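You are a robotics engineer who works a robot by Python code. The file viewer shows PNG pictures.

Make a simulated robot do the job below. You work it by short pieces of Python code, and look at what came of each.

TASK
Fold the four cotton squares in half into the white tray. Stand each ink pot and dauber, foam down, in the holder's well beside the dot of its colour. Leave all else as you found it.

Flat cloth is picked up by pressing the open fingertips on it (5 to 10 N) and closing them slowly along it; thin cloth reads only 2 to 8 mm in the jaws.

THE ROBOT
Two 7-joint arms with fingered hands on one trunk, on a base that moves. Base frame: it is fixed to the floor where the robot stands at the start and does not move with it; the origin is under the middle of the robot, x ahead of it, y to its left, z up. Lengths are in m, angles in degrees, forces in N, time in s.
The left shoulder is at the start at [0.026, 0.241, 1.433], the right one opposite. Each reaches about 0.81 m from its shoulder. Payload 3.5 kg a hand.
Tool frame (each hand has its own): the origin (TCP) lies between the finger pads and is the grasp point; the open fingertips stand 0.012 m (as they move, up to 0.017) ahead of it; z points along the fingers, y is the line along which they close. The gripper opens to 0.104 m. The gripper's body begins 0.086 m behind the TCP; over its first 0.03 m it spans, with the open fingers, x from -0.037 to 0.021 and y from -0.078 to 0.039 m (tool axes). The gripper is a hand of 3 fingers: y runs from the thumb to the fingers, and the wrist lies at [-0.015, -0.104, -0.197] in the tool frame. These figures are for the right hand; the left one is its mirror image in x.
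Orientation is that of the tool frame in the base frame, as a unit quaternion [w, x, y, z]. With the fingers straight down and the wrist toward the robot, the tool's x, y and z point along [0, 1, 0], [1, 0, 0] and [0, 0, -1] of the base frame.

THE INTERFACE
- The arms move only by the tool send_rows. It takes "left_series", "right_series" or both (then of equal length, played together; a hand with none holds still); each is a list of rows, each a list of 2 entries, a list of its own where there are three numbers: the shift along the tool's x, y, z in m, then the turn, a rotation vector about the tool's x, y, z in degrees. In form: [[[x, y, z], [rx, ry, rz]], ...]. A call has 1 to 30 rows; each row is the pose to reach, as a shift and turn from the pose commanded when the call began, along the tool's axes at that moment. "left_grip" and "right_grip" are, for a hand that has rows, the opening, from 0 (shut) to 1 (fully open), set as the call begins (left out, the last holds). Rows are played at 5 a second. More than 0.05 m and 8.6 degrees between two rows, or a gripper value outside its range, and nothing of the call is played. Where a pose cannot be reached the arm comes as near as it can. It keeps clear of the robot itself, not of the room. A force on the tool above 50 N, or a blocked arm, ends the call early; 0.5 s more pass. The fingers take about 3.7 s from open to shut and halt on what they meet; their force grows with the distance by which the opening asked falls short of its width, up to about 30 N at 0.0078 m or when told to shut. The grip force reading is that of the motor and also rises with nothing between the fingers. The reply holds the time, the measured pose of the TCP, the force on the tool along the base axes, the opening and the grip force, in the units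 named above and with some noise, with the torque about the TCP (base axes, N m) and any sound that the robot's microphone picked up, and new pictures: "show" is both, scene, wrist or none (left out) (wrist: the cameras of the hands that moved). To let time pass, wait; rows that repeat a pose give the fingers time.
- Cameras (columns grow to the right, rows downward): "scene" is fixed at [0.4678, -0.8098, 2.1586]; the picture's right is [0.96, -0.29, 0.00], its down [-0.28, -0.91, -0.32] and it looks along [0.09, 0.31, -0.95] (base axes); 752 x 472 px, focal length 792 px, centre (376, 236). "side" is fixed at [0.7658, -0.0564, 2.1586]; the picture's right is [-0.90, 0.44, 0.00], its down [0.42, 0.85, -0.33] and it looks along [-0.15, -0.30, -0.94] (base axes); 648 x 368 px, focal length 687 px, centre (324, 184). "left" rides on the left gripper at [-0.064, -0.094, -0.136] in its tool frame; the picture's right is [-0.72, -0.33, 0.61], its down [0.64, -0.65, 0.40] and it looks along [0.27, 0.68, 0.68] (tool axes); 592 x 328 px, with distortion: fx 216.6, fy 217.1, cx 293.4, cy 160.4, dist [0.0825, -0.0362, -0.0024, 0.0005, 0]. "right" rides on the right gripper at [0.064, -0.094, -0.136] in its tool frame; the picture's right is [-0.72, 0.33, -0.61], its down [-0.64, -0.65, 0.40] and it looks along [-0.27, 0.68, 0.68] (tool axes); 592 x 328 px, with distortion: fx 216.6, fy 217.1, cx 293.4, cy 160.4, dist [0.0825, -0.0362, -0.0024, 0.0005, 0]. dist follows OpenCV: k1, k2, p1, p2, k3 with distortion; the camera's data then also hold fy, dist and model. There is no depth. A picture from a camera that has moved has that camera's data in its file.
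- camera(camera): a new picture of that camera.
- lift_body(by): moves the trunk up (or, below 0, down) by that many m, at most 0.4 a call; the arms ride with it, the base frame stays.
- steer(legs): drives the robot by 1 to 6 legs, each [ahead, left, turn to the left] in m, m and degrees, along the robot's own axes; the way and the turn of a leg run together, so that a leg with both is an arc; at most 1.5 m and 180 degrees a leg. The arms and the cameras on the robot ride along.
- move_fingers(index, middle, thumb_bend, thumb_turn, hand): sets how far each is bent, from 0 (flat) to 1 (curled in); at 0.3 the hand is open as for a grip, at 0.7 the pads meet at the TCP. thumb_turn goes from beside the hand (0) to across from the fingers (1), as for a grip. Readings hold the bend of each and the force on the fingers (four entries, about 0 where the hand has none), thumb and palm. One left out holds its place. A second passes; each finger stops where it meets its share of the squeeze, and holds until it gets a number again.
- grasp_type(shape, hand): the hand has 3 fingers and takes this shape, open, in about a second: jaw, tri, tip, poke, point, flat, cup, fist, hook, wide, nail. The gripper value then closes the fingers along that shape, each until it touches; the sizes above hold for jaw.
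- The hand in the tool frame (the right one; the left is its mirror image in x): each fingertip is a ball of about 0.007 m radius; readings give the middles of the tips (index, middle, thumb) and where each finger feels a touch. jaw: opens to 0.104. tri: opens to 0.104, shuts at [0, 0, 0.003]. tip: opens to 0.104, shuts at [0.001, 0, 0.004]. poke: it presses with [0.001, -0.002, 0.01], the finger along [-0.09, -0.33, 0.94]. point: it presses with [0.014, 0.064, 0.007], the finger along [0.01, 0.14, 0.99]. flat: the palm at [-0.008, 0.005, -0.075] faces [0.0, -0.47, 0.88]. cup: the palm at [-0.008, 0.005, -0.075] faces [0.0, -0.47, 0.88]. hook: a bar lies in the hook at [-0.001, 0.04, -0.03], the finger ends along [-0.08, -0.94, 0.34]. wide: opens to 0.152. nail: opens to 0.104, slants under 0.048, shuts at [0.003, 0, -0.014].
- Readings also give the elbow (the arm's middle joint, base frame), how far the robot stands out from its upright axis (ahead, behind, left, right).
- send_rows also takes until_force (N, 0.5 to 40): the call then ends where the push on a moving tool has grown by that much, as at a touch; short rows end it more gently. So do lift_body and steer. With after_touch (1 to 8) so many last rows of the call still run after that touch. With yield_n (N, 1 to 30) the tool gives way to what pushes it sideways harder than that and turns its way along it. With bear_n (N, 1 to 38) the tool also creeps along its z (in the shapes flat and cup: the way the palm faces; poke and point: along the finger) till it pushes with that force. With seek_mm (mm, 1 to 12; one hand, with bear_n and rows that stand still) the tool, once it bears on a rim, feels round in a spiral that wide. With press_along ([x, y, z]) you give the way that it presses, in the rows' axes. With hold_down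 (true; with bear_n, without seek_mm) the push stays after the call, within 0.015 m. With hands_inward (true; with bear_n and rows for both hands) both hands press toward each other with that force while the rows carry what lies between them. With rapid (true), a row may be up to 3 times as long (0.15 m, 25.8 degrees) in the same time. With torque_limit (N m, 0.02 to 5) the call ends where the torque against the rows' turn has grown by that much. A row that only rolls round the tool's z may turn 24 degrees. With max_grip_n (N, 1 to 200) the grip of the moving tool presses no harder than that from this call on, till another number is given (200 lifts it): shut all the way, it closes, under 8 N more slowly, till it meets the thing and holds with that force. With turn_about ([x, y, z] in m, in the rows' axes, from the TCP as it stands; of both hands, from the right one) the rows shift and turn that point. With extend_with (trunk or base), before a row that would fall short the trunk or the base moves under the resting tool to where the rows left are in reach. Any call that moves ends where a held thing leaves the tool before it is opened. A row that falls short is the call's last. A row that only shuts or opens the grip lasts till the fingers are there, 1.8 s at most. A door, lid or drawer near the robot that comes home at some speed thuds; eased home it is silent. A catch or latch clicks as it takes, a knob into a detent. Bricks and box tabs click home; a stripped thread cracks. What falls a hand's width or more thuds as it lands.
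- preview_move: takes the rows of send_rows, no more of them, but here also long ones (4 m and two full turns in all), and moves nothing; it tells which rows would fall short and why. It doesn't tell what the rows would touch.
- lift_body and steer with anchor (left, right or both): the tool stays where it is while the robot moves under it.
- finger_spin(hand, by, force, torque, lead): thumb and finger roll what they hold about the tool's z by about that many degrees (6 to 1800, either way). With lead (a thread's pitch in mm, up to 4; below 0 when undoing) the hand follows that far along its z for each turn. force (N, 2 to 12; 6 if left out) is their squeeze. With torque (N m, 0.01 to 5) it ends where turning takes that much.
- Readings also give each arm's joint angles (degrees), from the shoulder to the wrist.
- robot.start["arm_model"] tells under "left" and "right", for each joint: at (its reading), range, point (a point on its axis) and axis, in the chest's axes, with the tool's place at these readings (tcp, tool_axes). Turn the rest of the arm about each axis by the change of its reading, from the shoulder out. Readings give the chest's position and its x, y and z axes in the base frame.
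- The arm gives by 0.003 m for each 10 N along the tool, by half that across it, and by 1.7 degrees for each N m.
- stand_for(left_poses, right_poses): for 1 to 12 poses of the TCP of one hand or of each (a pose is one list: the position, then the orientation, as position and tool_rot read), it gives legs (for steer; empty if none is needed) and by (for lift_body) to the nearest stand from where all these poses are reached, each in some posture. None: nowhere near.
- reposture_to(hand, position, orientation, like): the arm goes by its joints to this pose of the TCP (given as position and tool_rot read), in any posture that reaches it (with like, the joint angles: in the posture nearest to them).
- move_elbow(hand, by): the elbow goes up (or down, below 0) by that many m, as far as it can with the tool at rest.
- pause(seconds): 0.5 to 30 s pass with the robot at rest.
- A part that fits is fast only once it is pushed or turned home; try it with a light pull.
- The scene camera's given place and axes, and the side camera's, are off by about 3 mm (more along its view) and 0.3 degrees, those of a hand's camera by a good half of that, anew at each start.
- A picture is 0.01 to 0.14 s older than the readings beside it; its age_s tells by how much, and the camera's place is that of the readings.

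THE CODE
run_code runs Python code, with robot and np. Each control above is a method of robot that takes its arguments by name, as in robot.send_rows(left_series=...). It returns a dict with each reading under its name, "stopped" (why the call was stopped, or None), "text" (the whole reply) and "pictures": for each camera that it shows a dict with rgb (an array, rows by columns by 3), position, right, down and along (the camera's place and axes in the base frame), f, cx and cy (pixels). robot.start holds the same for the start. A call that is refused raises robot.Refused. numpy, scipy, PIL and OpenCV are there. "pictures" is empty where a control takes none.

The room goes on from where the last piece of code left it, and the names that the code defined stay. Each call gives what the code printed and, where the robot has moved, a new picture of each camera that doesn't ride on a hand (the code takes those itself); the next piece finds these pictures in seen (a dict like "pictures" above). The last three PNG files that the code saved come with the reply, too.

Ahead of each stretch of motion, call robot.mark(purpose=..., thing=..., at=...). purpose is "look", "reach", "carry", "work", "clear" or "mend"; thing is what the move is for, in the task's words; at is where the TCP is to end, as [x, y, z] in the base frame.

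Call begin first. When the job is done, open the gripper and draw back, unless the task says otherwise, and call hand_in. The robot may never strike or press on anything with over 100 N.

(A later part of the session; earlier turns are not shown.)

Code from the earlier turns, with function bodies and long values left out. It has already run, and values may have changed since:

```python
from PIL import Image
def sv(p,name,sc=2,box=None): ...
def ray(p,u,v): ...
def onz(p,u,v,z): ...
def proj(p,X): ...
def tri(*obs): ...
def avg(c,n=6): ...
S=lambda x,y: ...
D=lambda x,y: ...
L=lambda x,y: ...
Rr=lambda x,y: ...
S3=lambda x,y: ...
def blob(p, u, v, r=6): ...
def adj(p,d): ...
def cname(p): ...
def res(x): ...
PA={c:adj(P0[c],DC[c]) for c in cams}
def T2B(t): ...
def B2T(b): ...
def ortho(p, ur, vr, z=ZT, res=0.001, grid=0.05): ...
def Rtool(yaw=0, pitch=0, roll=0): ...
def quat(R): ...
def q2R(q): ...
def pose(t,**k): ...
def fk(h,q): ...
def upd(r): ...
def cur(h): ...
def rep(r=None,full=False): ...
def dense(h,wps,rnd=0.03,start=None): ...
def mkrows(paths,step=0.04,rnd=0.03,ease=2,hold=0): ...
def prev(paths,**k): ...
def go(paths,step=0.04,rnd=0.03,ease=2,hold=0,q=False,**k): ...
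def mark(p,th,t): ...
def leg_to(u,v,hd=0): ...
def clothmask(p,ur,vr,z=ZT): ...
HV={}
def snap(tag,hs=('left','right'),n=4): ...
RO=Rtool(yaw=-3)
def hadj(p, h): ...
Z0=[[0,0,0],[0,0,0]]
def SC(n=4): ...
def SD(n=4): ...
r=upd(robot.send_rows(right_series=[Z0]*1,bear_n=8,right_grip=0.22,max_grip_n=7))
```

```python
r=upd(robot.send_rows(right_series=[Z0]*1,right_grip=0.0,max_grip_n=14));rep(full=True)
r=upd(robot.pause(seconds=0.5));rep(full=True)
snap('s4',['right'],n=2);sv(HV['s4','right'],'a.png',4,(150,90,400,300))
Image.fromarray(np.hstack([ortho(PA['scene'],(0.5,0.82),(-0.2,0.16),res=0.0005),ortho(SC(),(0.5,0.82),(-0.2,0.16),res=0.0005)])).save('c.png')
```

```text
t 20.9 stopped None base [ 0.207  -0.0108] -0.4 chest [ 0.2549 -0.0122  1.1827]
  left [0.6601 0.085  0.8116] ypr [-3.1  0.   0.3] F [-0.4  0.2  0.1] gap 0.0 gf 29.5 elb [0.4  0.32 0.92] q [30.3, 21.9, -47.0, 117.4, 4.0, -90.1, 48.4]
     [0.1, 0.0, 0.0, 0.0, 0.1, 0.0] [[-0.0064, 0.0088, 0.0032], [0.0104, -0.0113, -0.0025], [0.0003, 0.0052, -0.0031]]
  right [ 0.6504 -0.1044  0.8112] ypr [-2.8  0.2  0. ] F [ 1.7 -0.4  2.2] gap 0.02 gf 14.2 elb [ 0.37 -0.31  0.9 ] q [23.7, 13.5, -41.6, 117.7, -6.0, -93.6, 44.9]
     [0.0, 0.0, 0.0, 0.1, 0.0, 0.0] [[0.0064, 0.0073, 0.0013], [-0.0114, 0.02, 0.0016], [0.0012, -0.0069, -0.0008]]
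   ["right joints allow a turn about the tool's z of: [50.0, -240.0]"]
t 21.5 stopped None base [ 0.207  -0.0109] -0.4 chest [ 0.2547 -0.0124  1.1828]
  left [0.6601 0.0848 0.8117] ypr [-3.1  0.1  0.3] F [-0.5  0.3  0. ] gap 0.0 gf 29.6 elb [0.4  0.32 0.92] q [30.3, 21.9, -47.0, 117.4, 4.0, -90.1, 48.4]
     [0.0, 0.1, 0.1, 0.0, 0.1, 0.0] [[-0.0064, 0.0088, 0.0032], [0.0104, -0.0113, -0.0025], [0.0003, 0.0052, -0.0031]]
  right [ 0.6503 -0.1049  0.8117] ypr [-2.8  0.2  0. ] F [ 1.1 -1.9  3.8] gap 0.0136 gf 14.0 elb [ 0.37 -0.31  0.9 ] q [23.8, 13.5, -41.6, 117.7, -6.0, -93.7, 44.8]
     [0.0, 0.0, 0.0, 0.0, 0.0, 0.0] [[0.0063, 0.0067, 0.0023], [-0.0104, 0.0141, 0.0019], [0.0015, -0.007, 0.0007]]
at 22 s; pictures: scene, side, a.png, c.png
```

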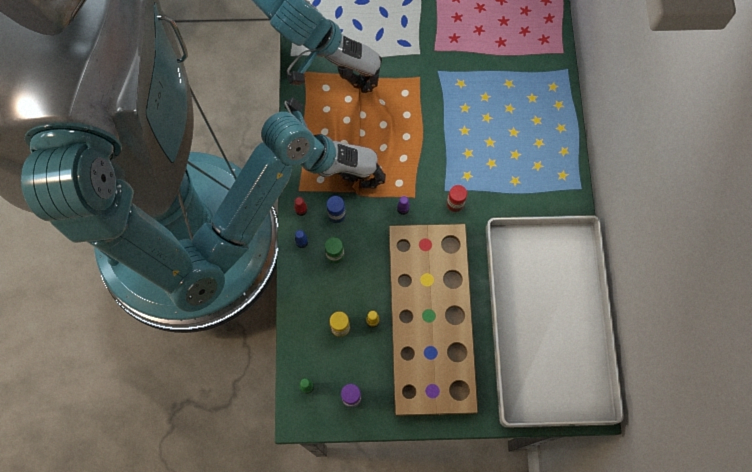

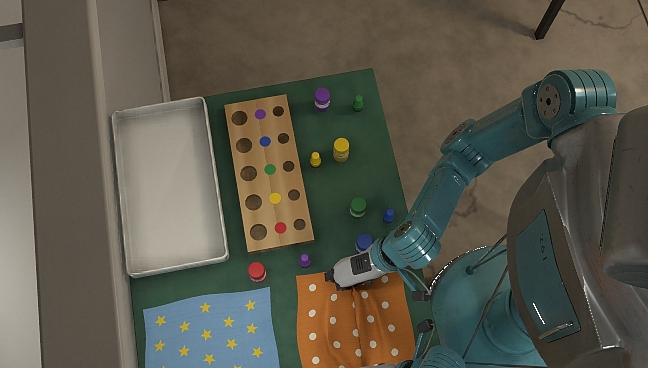

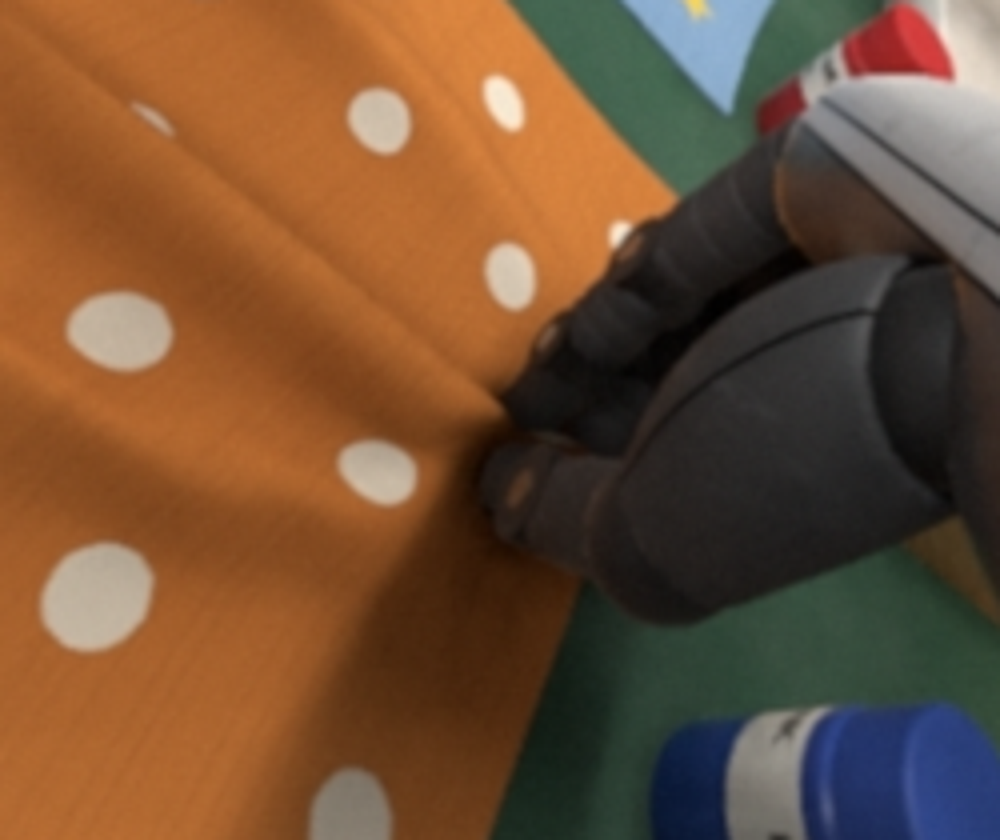

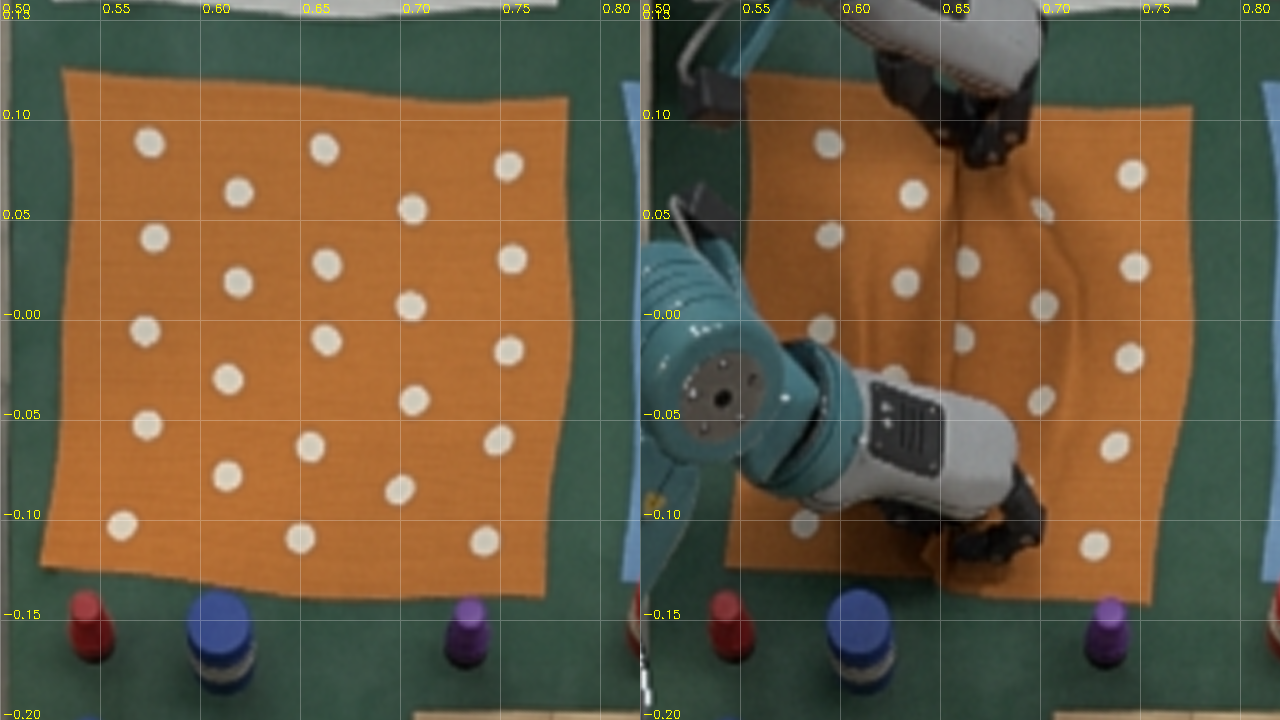

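```python
mark('work','orange cotton square',(0.655,-0.104,0.95))
go({'left':[((0.660,0.085,0.87),RO),((0.665,0.085,0.95),Rtool(yaw=-3,pitch=5))],'right':[((0.650,-0.104,0.87),RO),((0.655,-0.104,0.95),Rtool(yaw=-3,pitch=5))]},step=0.02,q=True);rep(full=True)
snap('s5',n=2);sv(HV['s5','left'],'a.png');sv(HV['s5','right'],'b.png');sv(SC(2),'c.png',4,(250,0,500,230))
```

```text
t 23.9 stopped None base [ 0.207  -0.0108] -0.4 chest [ 0.2547 -0.0123  1.183 ]
  left [0.6653 0.0849 0.9498] ypr [-3.   5.  -0.4] F [-0.1  0.3 -0.5] gap 0.0004 gf 0.0 elb [0.46 0.3  0.95] q [43.2, 17.4, -40.8, 130.0, 10.4, -111.2, 45.3]
     [0.0, 0.1, 0.0, 0.0, 0.0, 0.0] [[-0.0069, 0.0026, 0.0038], [0.0115, 0.0031, 0.0039], [0.0006, -0.0112, 0.0022]]
  right [ 0.6536 -0.1033  0.9482] ypr [-3.3  4.9 -0. ] F [-0.1 -0.7  0. ] gap 0.0056 gf 14.0 elb [ 0.48 -0.34  0.98] q [51.5, 20.7, -52.7, 129.9, 13.5, -114.9, 61.9]
     [0.1, 0.0, 0.0, 0.1, 0.1, 0.0] [[0.0055, 0.0053, 0.0037], [-0.0109, 0.0104, 0.0027], [0.0002, -0.0057, 0.0014]]
   ["left joints allow a turn about the tool's z of: [240.0, -10.0]", "right joints allow a turn about the tool's z of: [0.0, -250.0]"]
at 25 s; pictures: scene, side, a.png, b.png, c.png
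```

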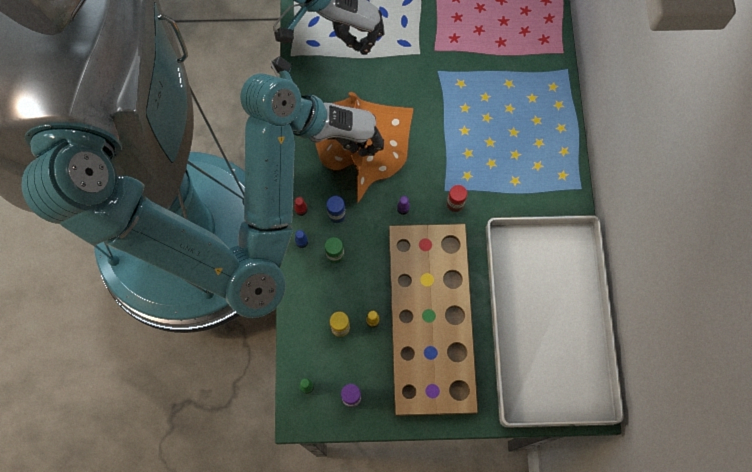

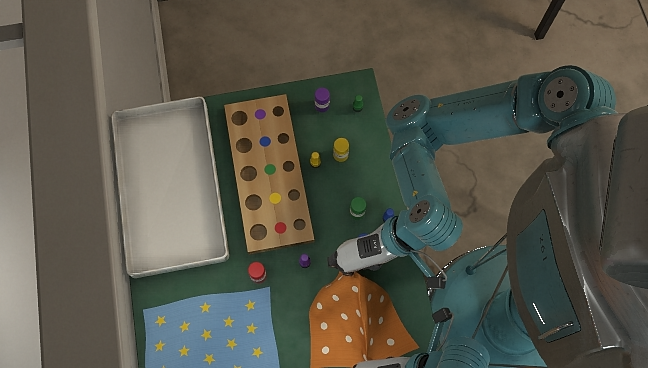

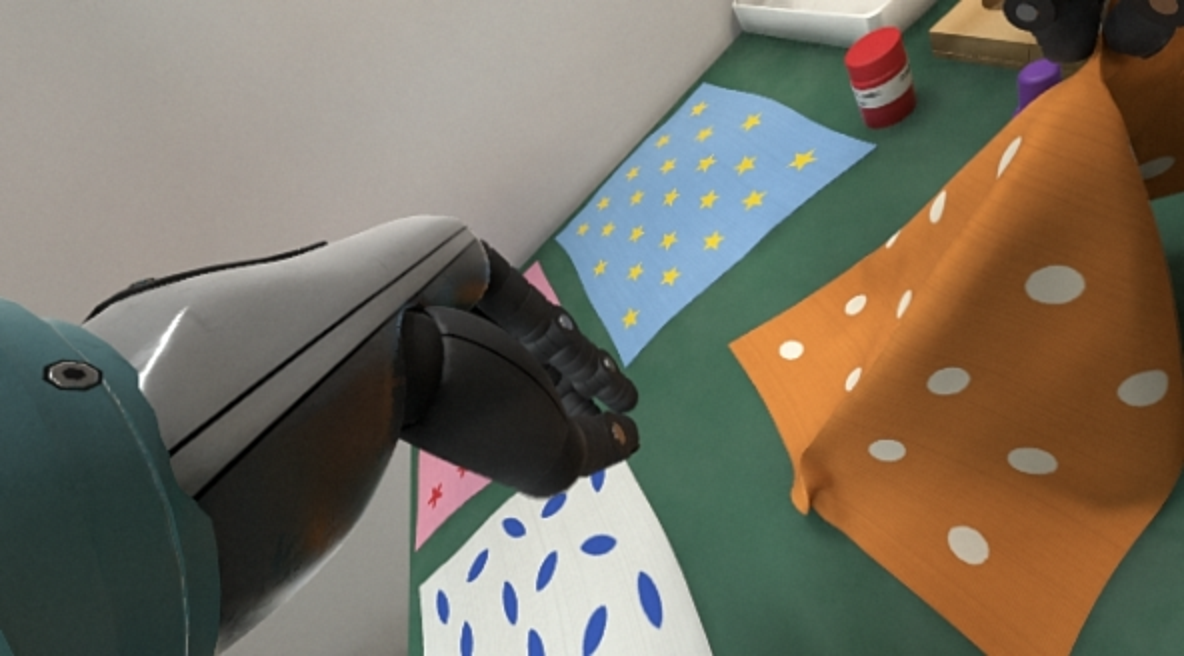

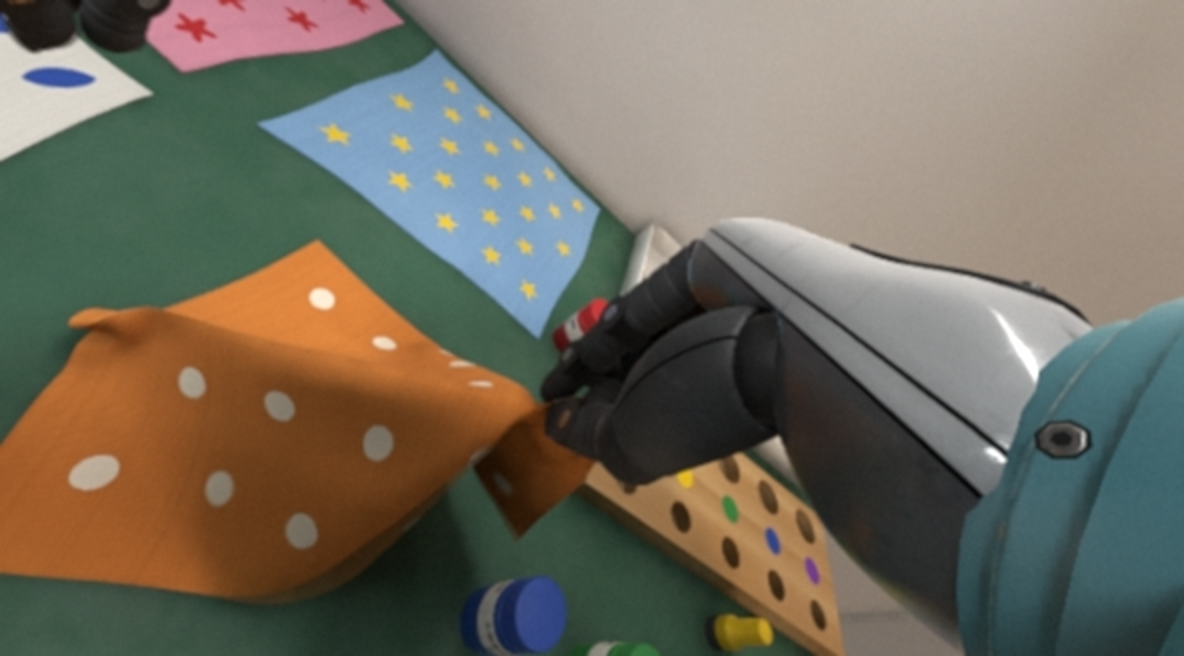

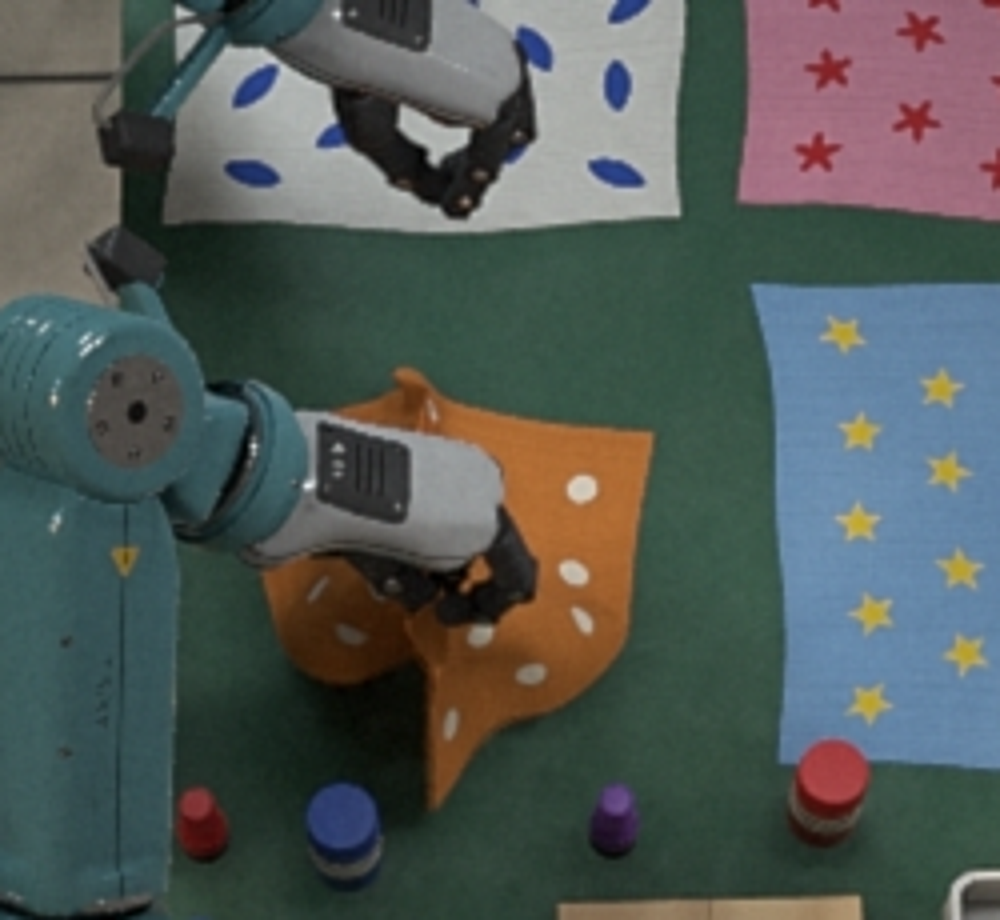

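```python
snap('s5',n=3);pl=hadj(HV['s5','left'],'left');pr=hadj(HV['s5','right'],'right');ps=SC(3);pd=SD(3)
def tt(*o):
    X,e=tri(*o);return B2T(X),e
print('tip',tt((pl,802/2,513/2),(pr,70/2,322/2),(ps,250+403/4,370/4)))
print('far corner',tt((pl,729/2,345/2),(pr,318/2,240/2),(ps,250+654/4,433/4)))
for n,a,b in[('d3',(887,450),(191,382)),('d8',(948,381),(279,405)),('d13',(1054,285),(377,442)),('d5',(1032,460),(219,488)),('d10',(1143,388),(301,531)),('d0',(968,545),(94,472))]:
    print(n,tt((pl,a[0]/2,a[1]/2),(pr,b[0]/2,b[1]/2)))
sv(pl,'a.png',5,(340,130,592,328));sv(pr,'b.png',4,(0,100,320,328));sv(pd,'c.png',6,(280,230,460,368))
```

```text
tip (array([0.6411, 0.0697, 0.8105]), [0.0005, 0.0013, 0.0014])
far corner (array([0.7604, 0.0392, 0.7998]), [0.0005, 0.0008, 0.0008])
d3 (array([0.6382, 0.0166, 0.8244]), [0.0005, 0.0005])
d8 (array([ 0.6365, -0.0185,  0.8543]), [0.0009, 0.0009])
d13 (array([ 0.6313, -0.0576,  0.8836]), [0.0012, 0.0012])
d5 (array([ 0.6091, -0.0213,  0.8134]), [0.0002, 0.0002])
d10 (array([ 0.6021, -0.0578,  0.8427]), [0.001, 0.001])
d0 (array([0.5993, 0.0208, 0.7939]), [0.0005, 0.0005])
at 26 s; pictures: a.png, b.png, c.png
```

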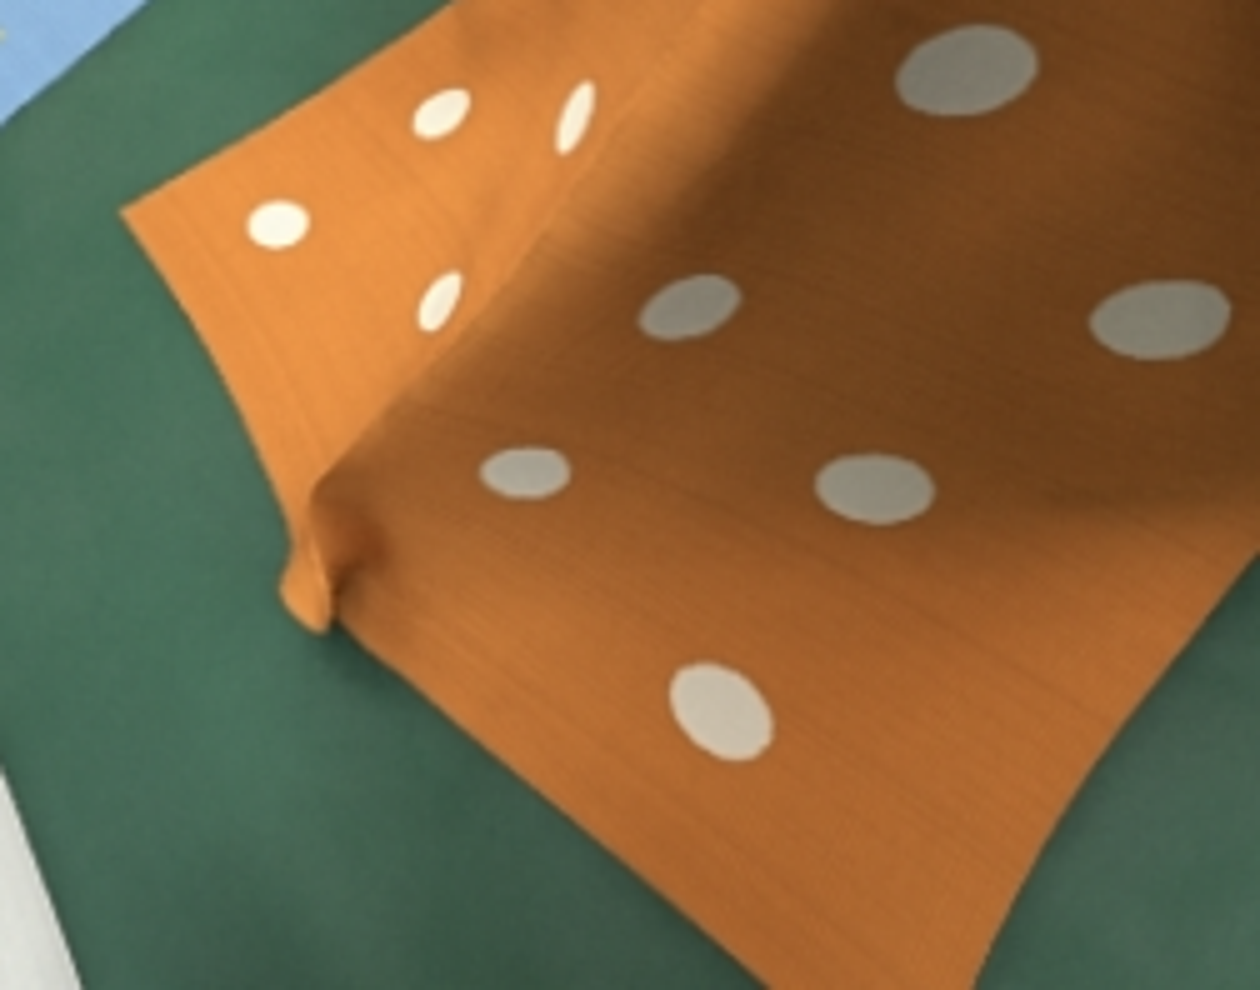

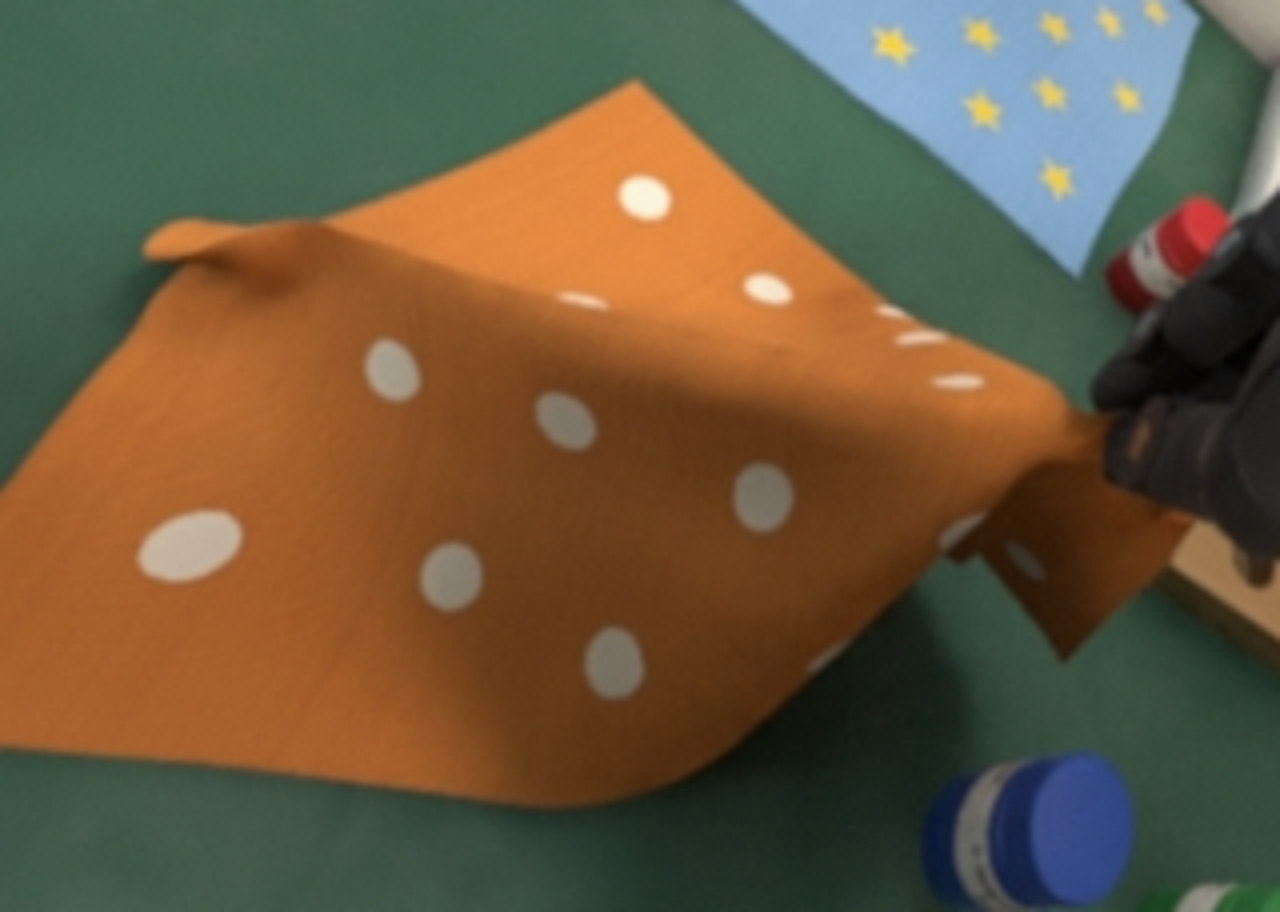

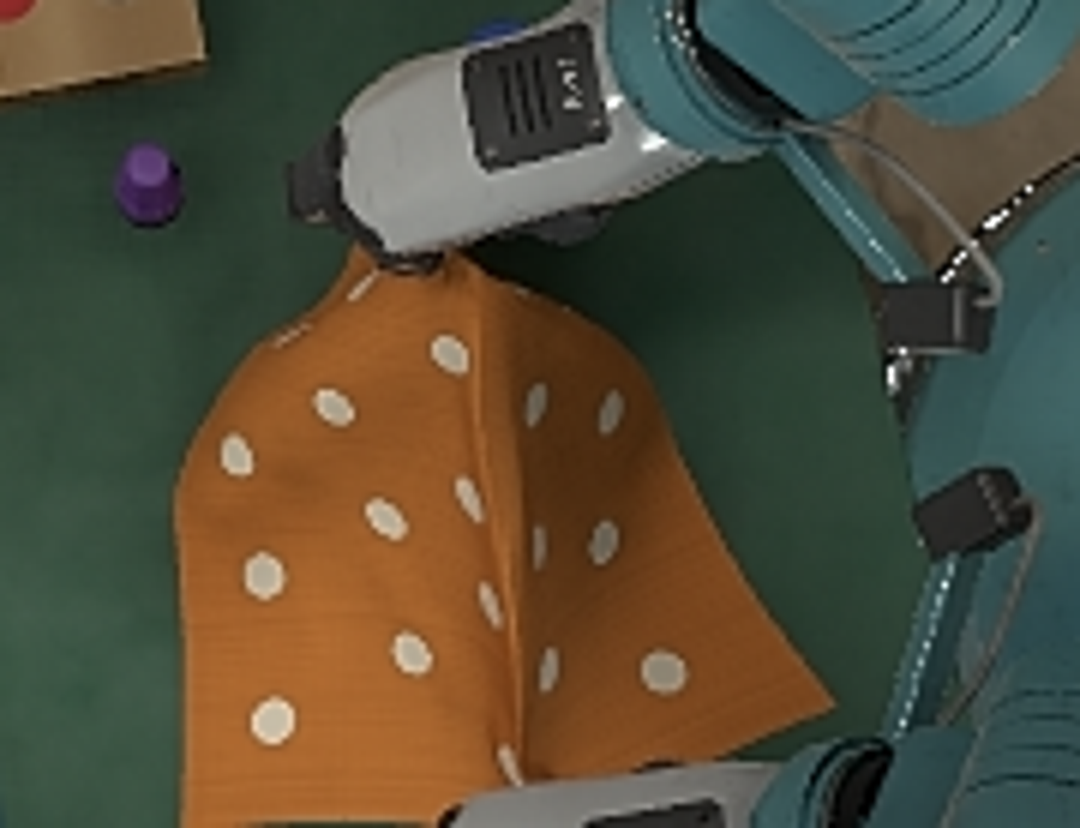

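```python
RL=Rtool(yaw=-10)
mark('mend','orange cotton square',(0.655,0.038,0.813))
pa={'left':[((0.658,0.075,0.88),RL),((0.655,0.040,0.85),RL),((0.655,0.038,0.816),RL)]}
r=prev(pa,step=0.018)
go(pa,step=0.018,left_grip=0.5,max_grip_n=13,q=True);rep(full=True)
snap('s6',n=2);sv(HV['s6','left'],'a.png');sv(HV['s6','right'],'b.png')
```

```text
every row is in reach
left fingertips at the last pose, as now bent (base frame): [[0.642, -0.141, 0.811], [0.649, -0.125, 0.813], [0.637, -0.13, 0.814]]
t 28.2 stopped None base [ 0.207  -0.0108] -0.4 chest [ 0.2548 -0.0122  1.183 ]
  left [0.6556 0.0387 0.8155] ypr [-9.9 -0.1  0.3] F [0.1 0.2 0.4] gap 0.0512 gf 0.0 elb [0.41 0.29 0.92] q [32.9, 16.9, -50.7, 114.7, 4.3, -89.6, 44.9]
     [0.0, 0.0, 0.0, 0.0, 0.0, 0.0] [[-0.0057, 0.0331, 0.0036], [0.0114, 0.033, 0.0037], [0.0004, -0.0337, 0.0027]]
  right [ 0.6539 -0.1034  0.9481] ypr [-3.3  4.9 -0. ] F [-0.2 -0.4  0.1] gap 0.0 gf 14.3 elb [ 0.48 -0.34  0.98] q [51.4, 20.6, -52.6, 129.9, 13.4, -114.9, 61.8]
     [0.0, 0.0, 0.1, 0.0, 0.0, 0.1] [[0.0033, 0.0042, 0.0042], [-0.0106, 0.0076, 0.0023], [-0.0045, -0.0057, 0.0019]]
   ["left joints allow a turn about the tool's z of: [220.0, -50.0]"]
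at 28 s; pictures: scene, side, a.png, b.png
```

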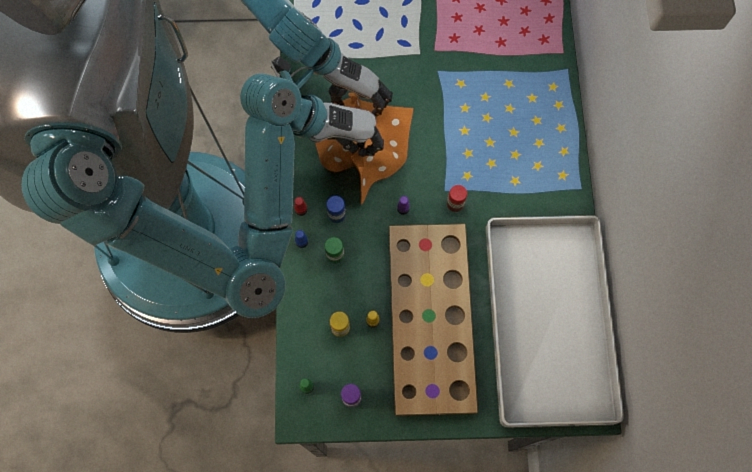

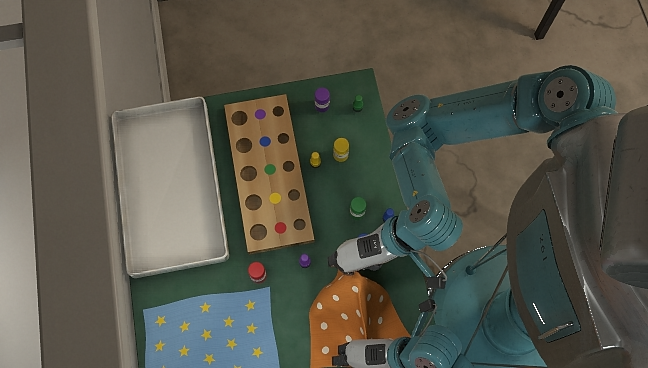

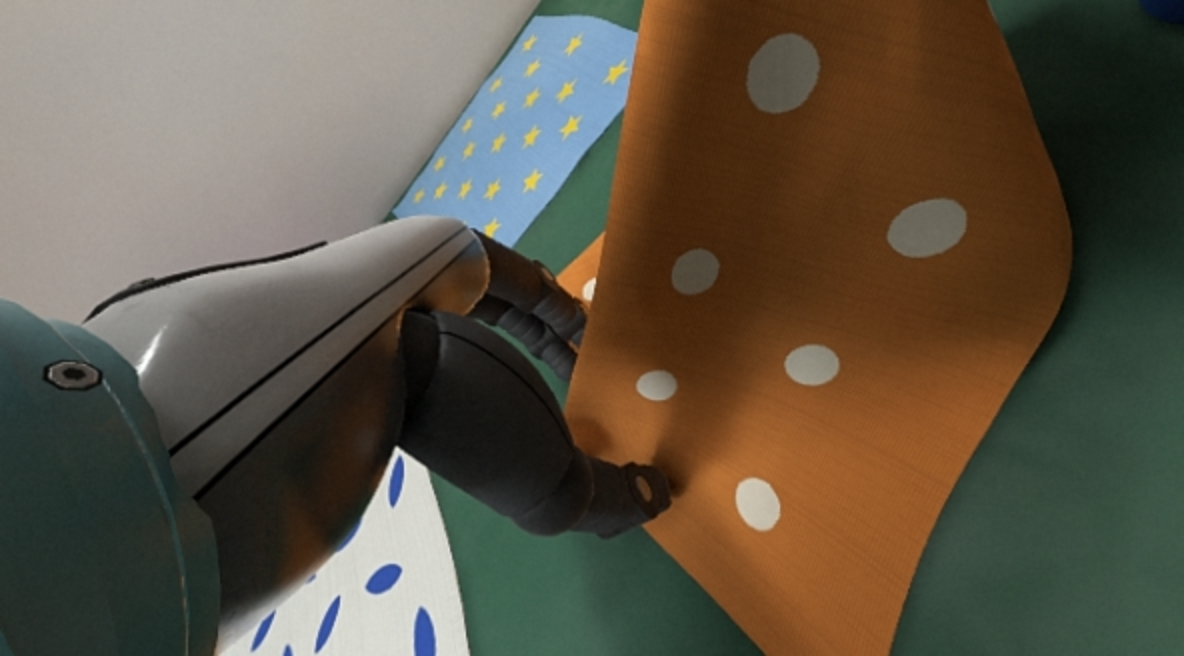

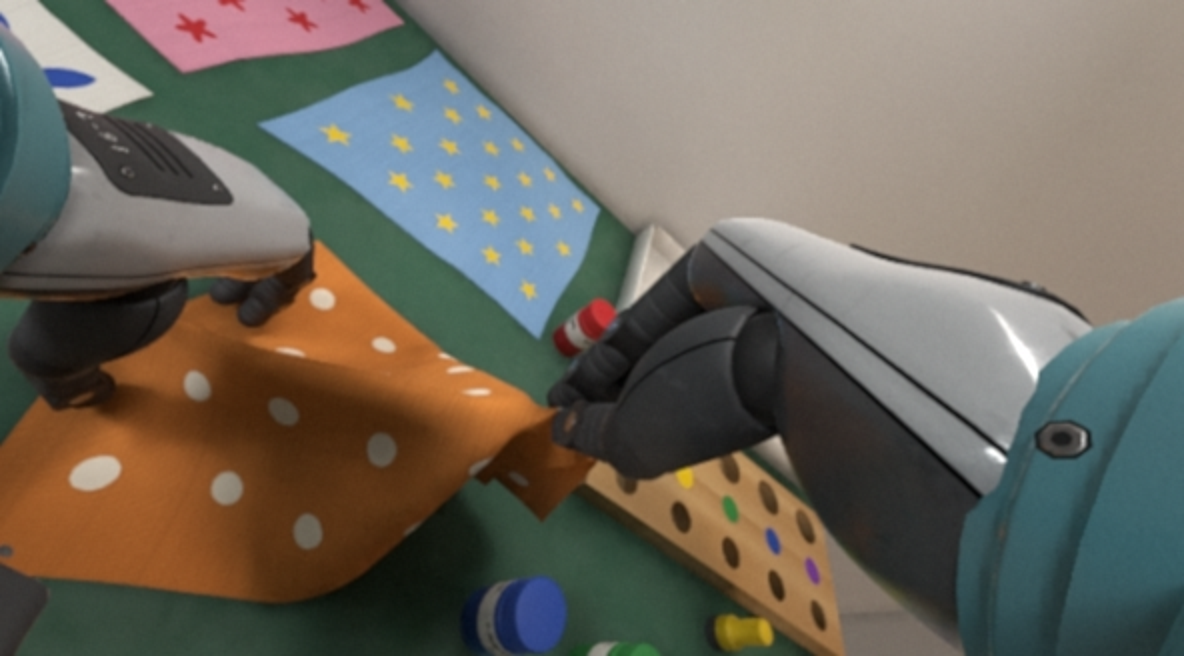

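```python
r=upd(robot.send_rows(left_series=[Z0]*3,bear_n=4));
r=upd(robot.send_rows(left_series=[Z0]*1,bear_n=4,left_grip=0,max_grip_n=10));rep(full=True)
snap('s6',n=1);sv(HV['s6','left'],'a.png');sv(HV['s6','right'],'b.png')
```

```text
t 32.3 stopped None base [ 0.207  -0.0108] -0.4 chest [ 0.2547 -0.0123  1.183 ]
  left [0.6549 0.0386 0.8112] ypr [-9.9 -0.1  0.3] F [ 0.2 -0.5  0.3] gap 0.0172 gf 10.0 elb [0.41 0.29 0.92] q [32.4, 16.9, -50.8, 114.3, 4.0, -89.0, 45.0]
     [0.0, 0.0, 0.1, 0.0, 0.0, 0.0] [[-0.0048, 0.0159, 0.0022], [0.0109, 0.016, 0.0033], [-0.0013, 0.0011, -0.0017]]
  right [ 0.6538 -0.1034  0.9481] ypr [-3.3  4.9 -0. ] F [-0.1 -0.4 -0.2] gap 0.0 gf 13.9 elb [ 0.48 -0.34  0.98] q [51.5, 20.6, -52.6, 129.9, 13.4, -114.9, 61.8]
     [0.0, 0.0, 0.0, 0.0, 0.0, 0.0] [[0.0033, 0.0042, 0.0042], [-0.0106, 0.0076, 0.0023], [-0.0045, -0.0057, 0.0019]]
   ["left joints allow a turn about the tool's z of: [220.0, -50.0]"]
at 33 s; pictures: scene, side, a.png, b.png
```

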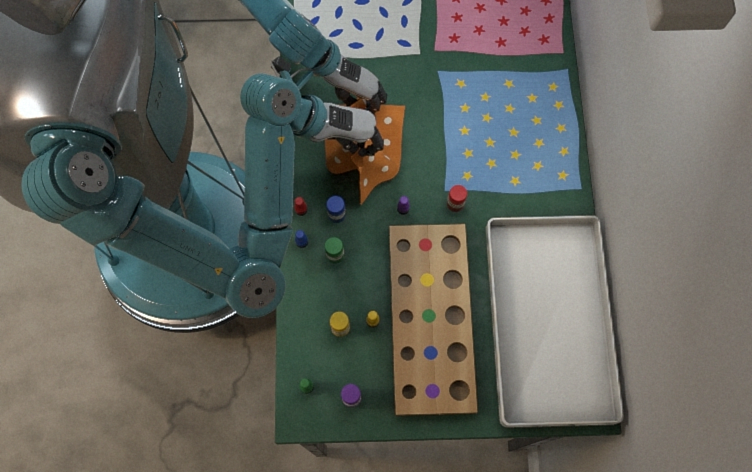

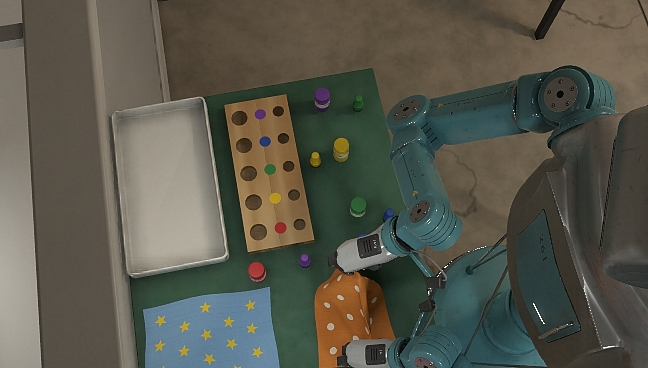

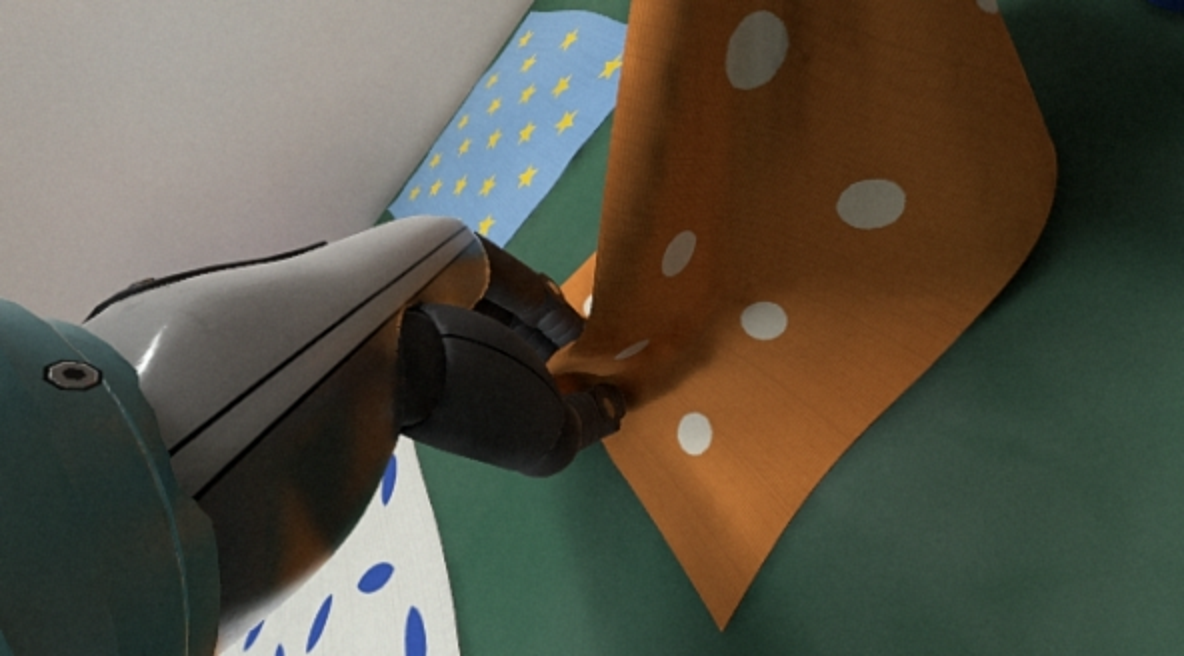

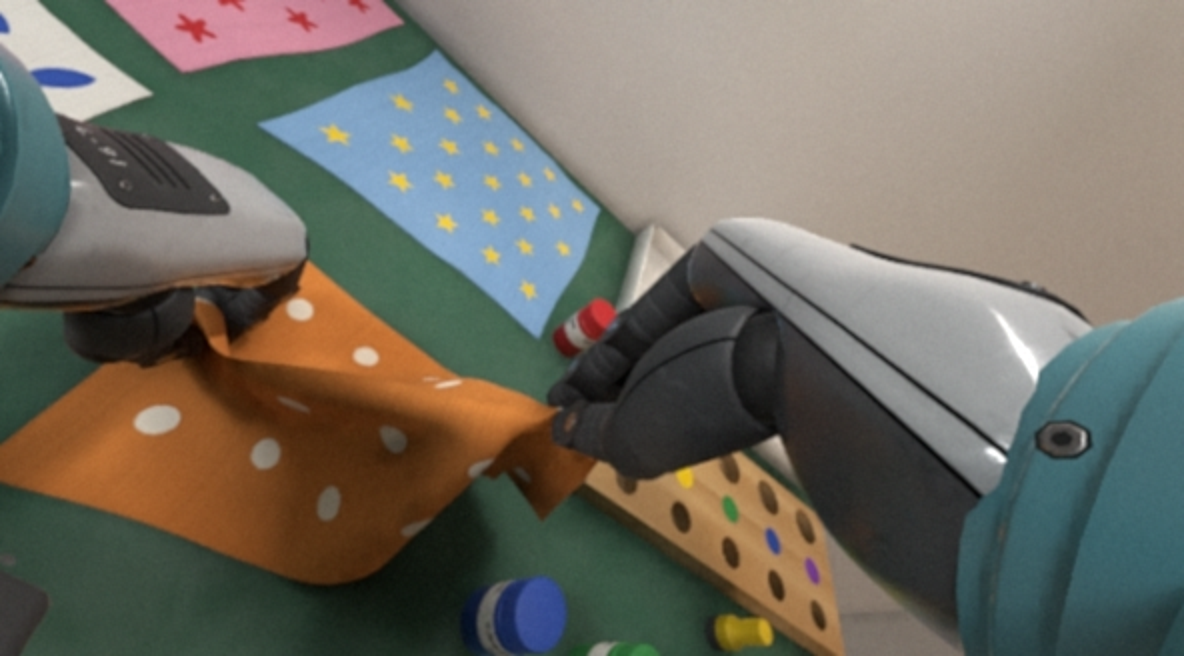

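```python
mark('work','orange cotton square',(0.70,0.08,0.97))
R10=Rtool(pitch=12)
pa={'left':[((0.657,0.068,0.875),Rtool(yaw=-8)),((0.665,0.081,0.94),Rtool(yaw=-5,pitch=5)),((0.70,0.082,0.975),R10)],'right':[((0.70,-0.103,0.975),R10)]}
go(pa,step=0.02,q=True);rep(full=True)
snap('s7',n=1);sv(HV['s7','left'],'a.png');sv(HV['s7','right'],'b.png')
```

```text
t 35.6 stopped None base [ 0.207  -0.0108] -0.4 chest [ 0.2549 -0.0124  1.1827]
  left [0.7006 0.0819 0.9747] ypr [ 0.  11.8 -0.1] F [-0.3  0.3 -0.1] gap 0.0128 gf 10.2 elb [0.48 0.29 0.96] q [46.8, 15.9, -41.8, 126.6, 4.7, -108.3, 45.8]
     [0.1, 0.1, 0.1, 0.1, 0.0, 0.0] [[-0.0062, 0.0158, 0.003], [0.0102, 0.0139, 0.0027], [-0.0014, 0.0023, -0.0007]]
  right [ 0.7001 -0.1029  0.975 ] ypr [ 0.1 11.9 -0.1] F [-0.1 -0.7  0.2] gap 0.0 gf 14.2 elb [ 0.5  -0.35  1.  ] q [55.3, 21.7, -51.5, 125.7, 12.3, -106.7, 57.0]
     [0.1, 0.0, 0.1, 0.0, 0.1, 0.0] [[0.0033, 0.0042, 0.0042], [-0.0106, 0.0076, 0.0023], [-0.0045, -0.0057, 0.0019]]
   ["left joints allow a turn about the tool's z of: [240.0, -10.0]", "right joints allow a turn about the tool's z of: [10.0, -240.0]"]
at 36 s; pictures: scene, side, a.png, b.png
```

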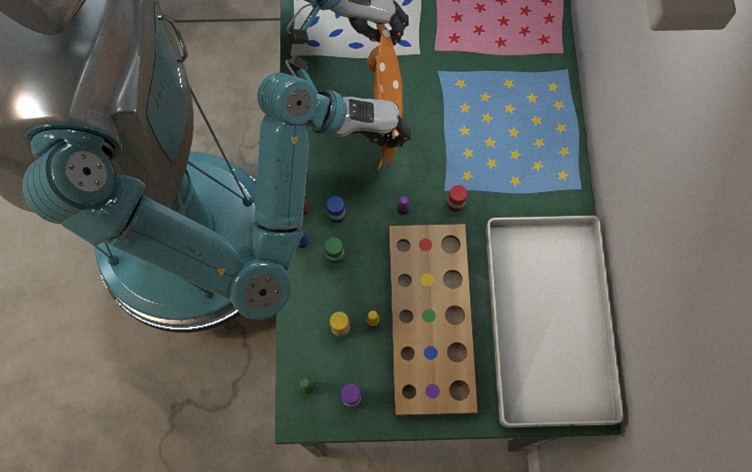

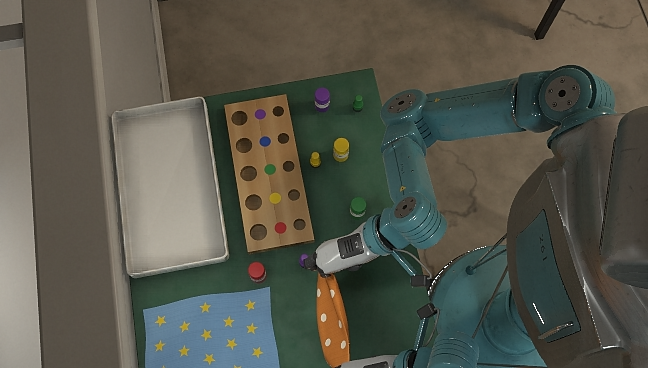

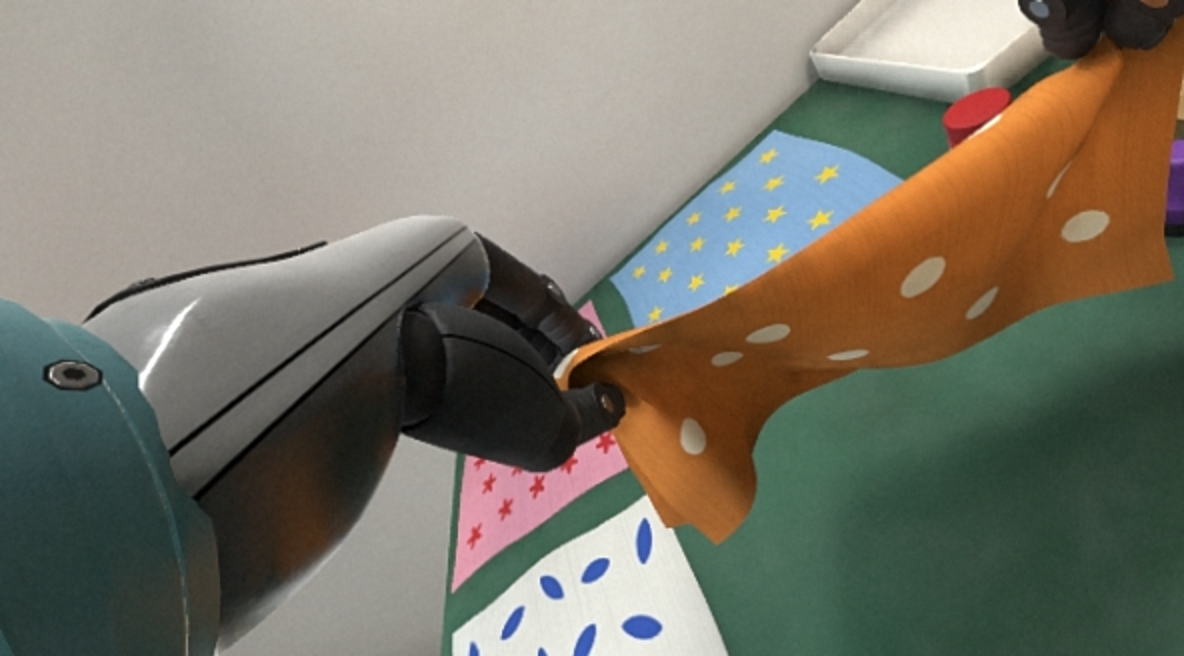

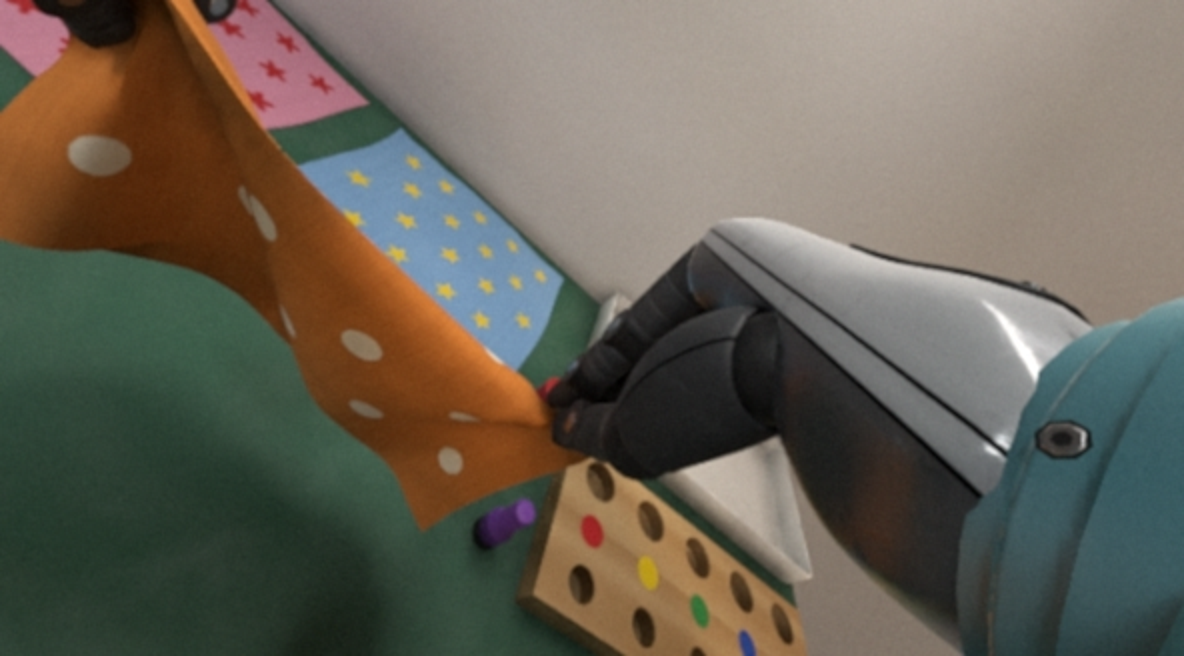

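```python
pl=hadj(HV['s7','left'],'left');pr=hadj(HV['s7','right'],'right');ps=SC(2)
print('right near corner',tt((pl,1172/2,280/2),(pr,424/2,530/2)))
for n,(a,b) in dict(near=(718,543),far=(668,526)).items():
    o,d=ray(pl,a/2,b/2);o=B2T(o);d=B2T(d);print(n,[o+d*(vv-o[1])/d[1] for vv in(0.09,0.10,0.11)])
sv(ps,'c.png',6,(320,0,460,190))
R15=Rtool(pitch=15)
mark('carry','orange cotton square',(0.86,-0.47,1.0))
go({'left':[((0.77,0.086,1.005),R15)],'right':[((0.77,-0.105,1.005),R15)]},step=0.025,q=True);rep(full=True)
```

```text
right near corner (array([ 0.6944, -0.1147,  0.8394]), [0.0003, 0.0003])
near [array([0.671 , 0.09  , 0.9014]), array([0.6835, 0.1   , 0.8755]), array([0.696 , 0.11  , 0.8495])]
far [array([0.666 , 0.09  , 0.9414]), array([0.6778, 0.1   , 0.921 ]), array([0.6896, 0.11  , 0.9006])]
t 37.6 stopped None base [ 0.207  -0.0108] -0.4 chest [ 0.2549 -0.0122  1.1824]
  left [0.7695 0.0859 1.006 ] ypr [-0.  15.2 -0. ] F [0.3 0.1 0. ] gap 0.0128 gf 10.2 elb [0.5  0.28 0.99] q [54.2, 14.2, -38.4, 114.2, 6.9, -100.3, 41.5]
     [0.0, 0.0, 0.1, 0.0, 0.1, 0.1] [[-0.0062, 0.0158, 0.003], [0.0102, 0.0139, 0.0027], [-0.0014, 0.0023, -0.0007]]
  right [ 0.7704 -0.1045  1.006 ] ypr [-0.1 15.2  0.2] F [-0.5 -1.   0.1] gap 0.0 gf 14.6 elb [ 0.52 -0.34  1.02] q [62.2, 20.0, -49.0, 112.8, 14.6, -97.9, 52.6]
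     [0.0, 0.1, 0.0, 0.1, 0.0, 0.0] [[0.0033, 0.0042, 0.0042], [-0.0106, 0.0076, 0.0023], [-0.0045, -0.0057, 0.0019]]
   ["left joints allow a turn about the tool's z of: [220.0, -30.0]", "right joints allow a turn about the tool's z of: [30.0, -220.0]"]
at 38 s; pictures: scene, side, c.png
```

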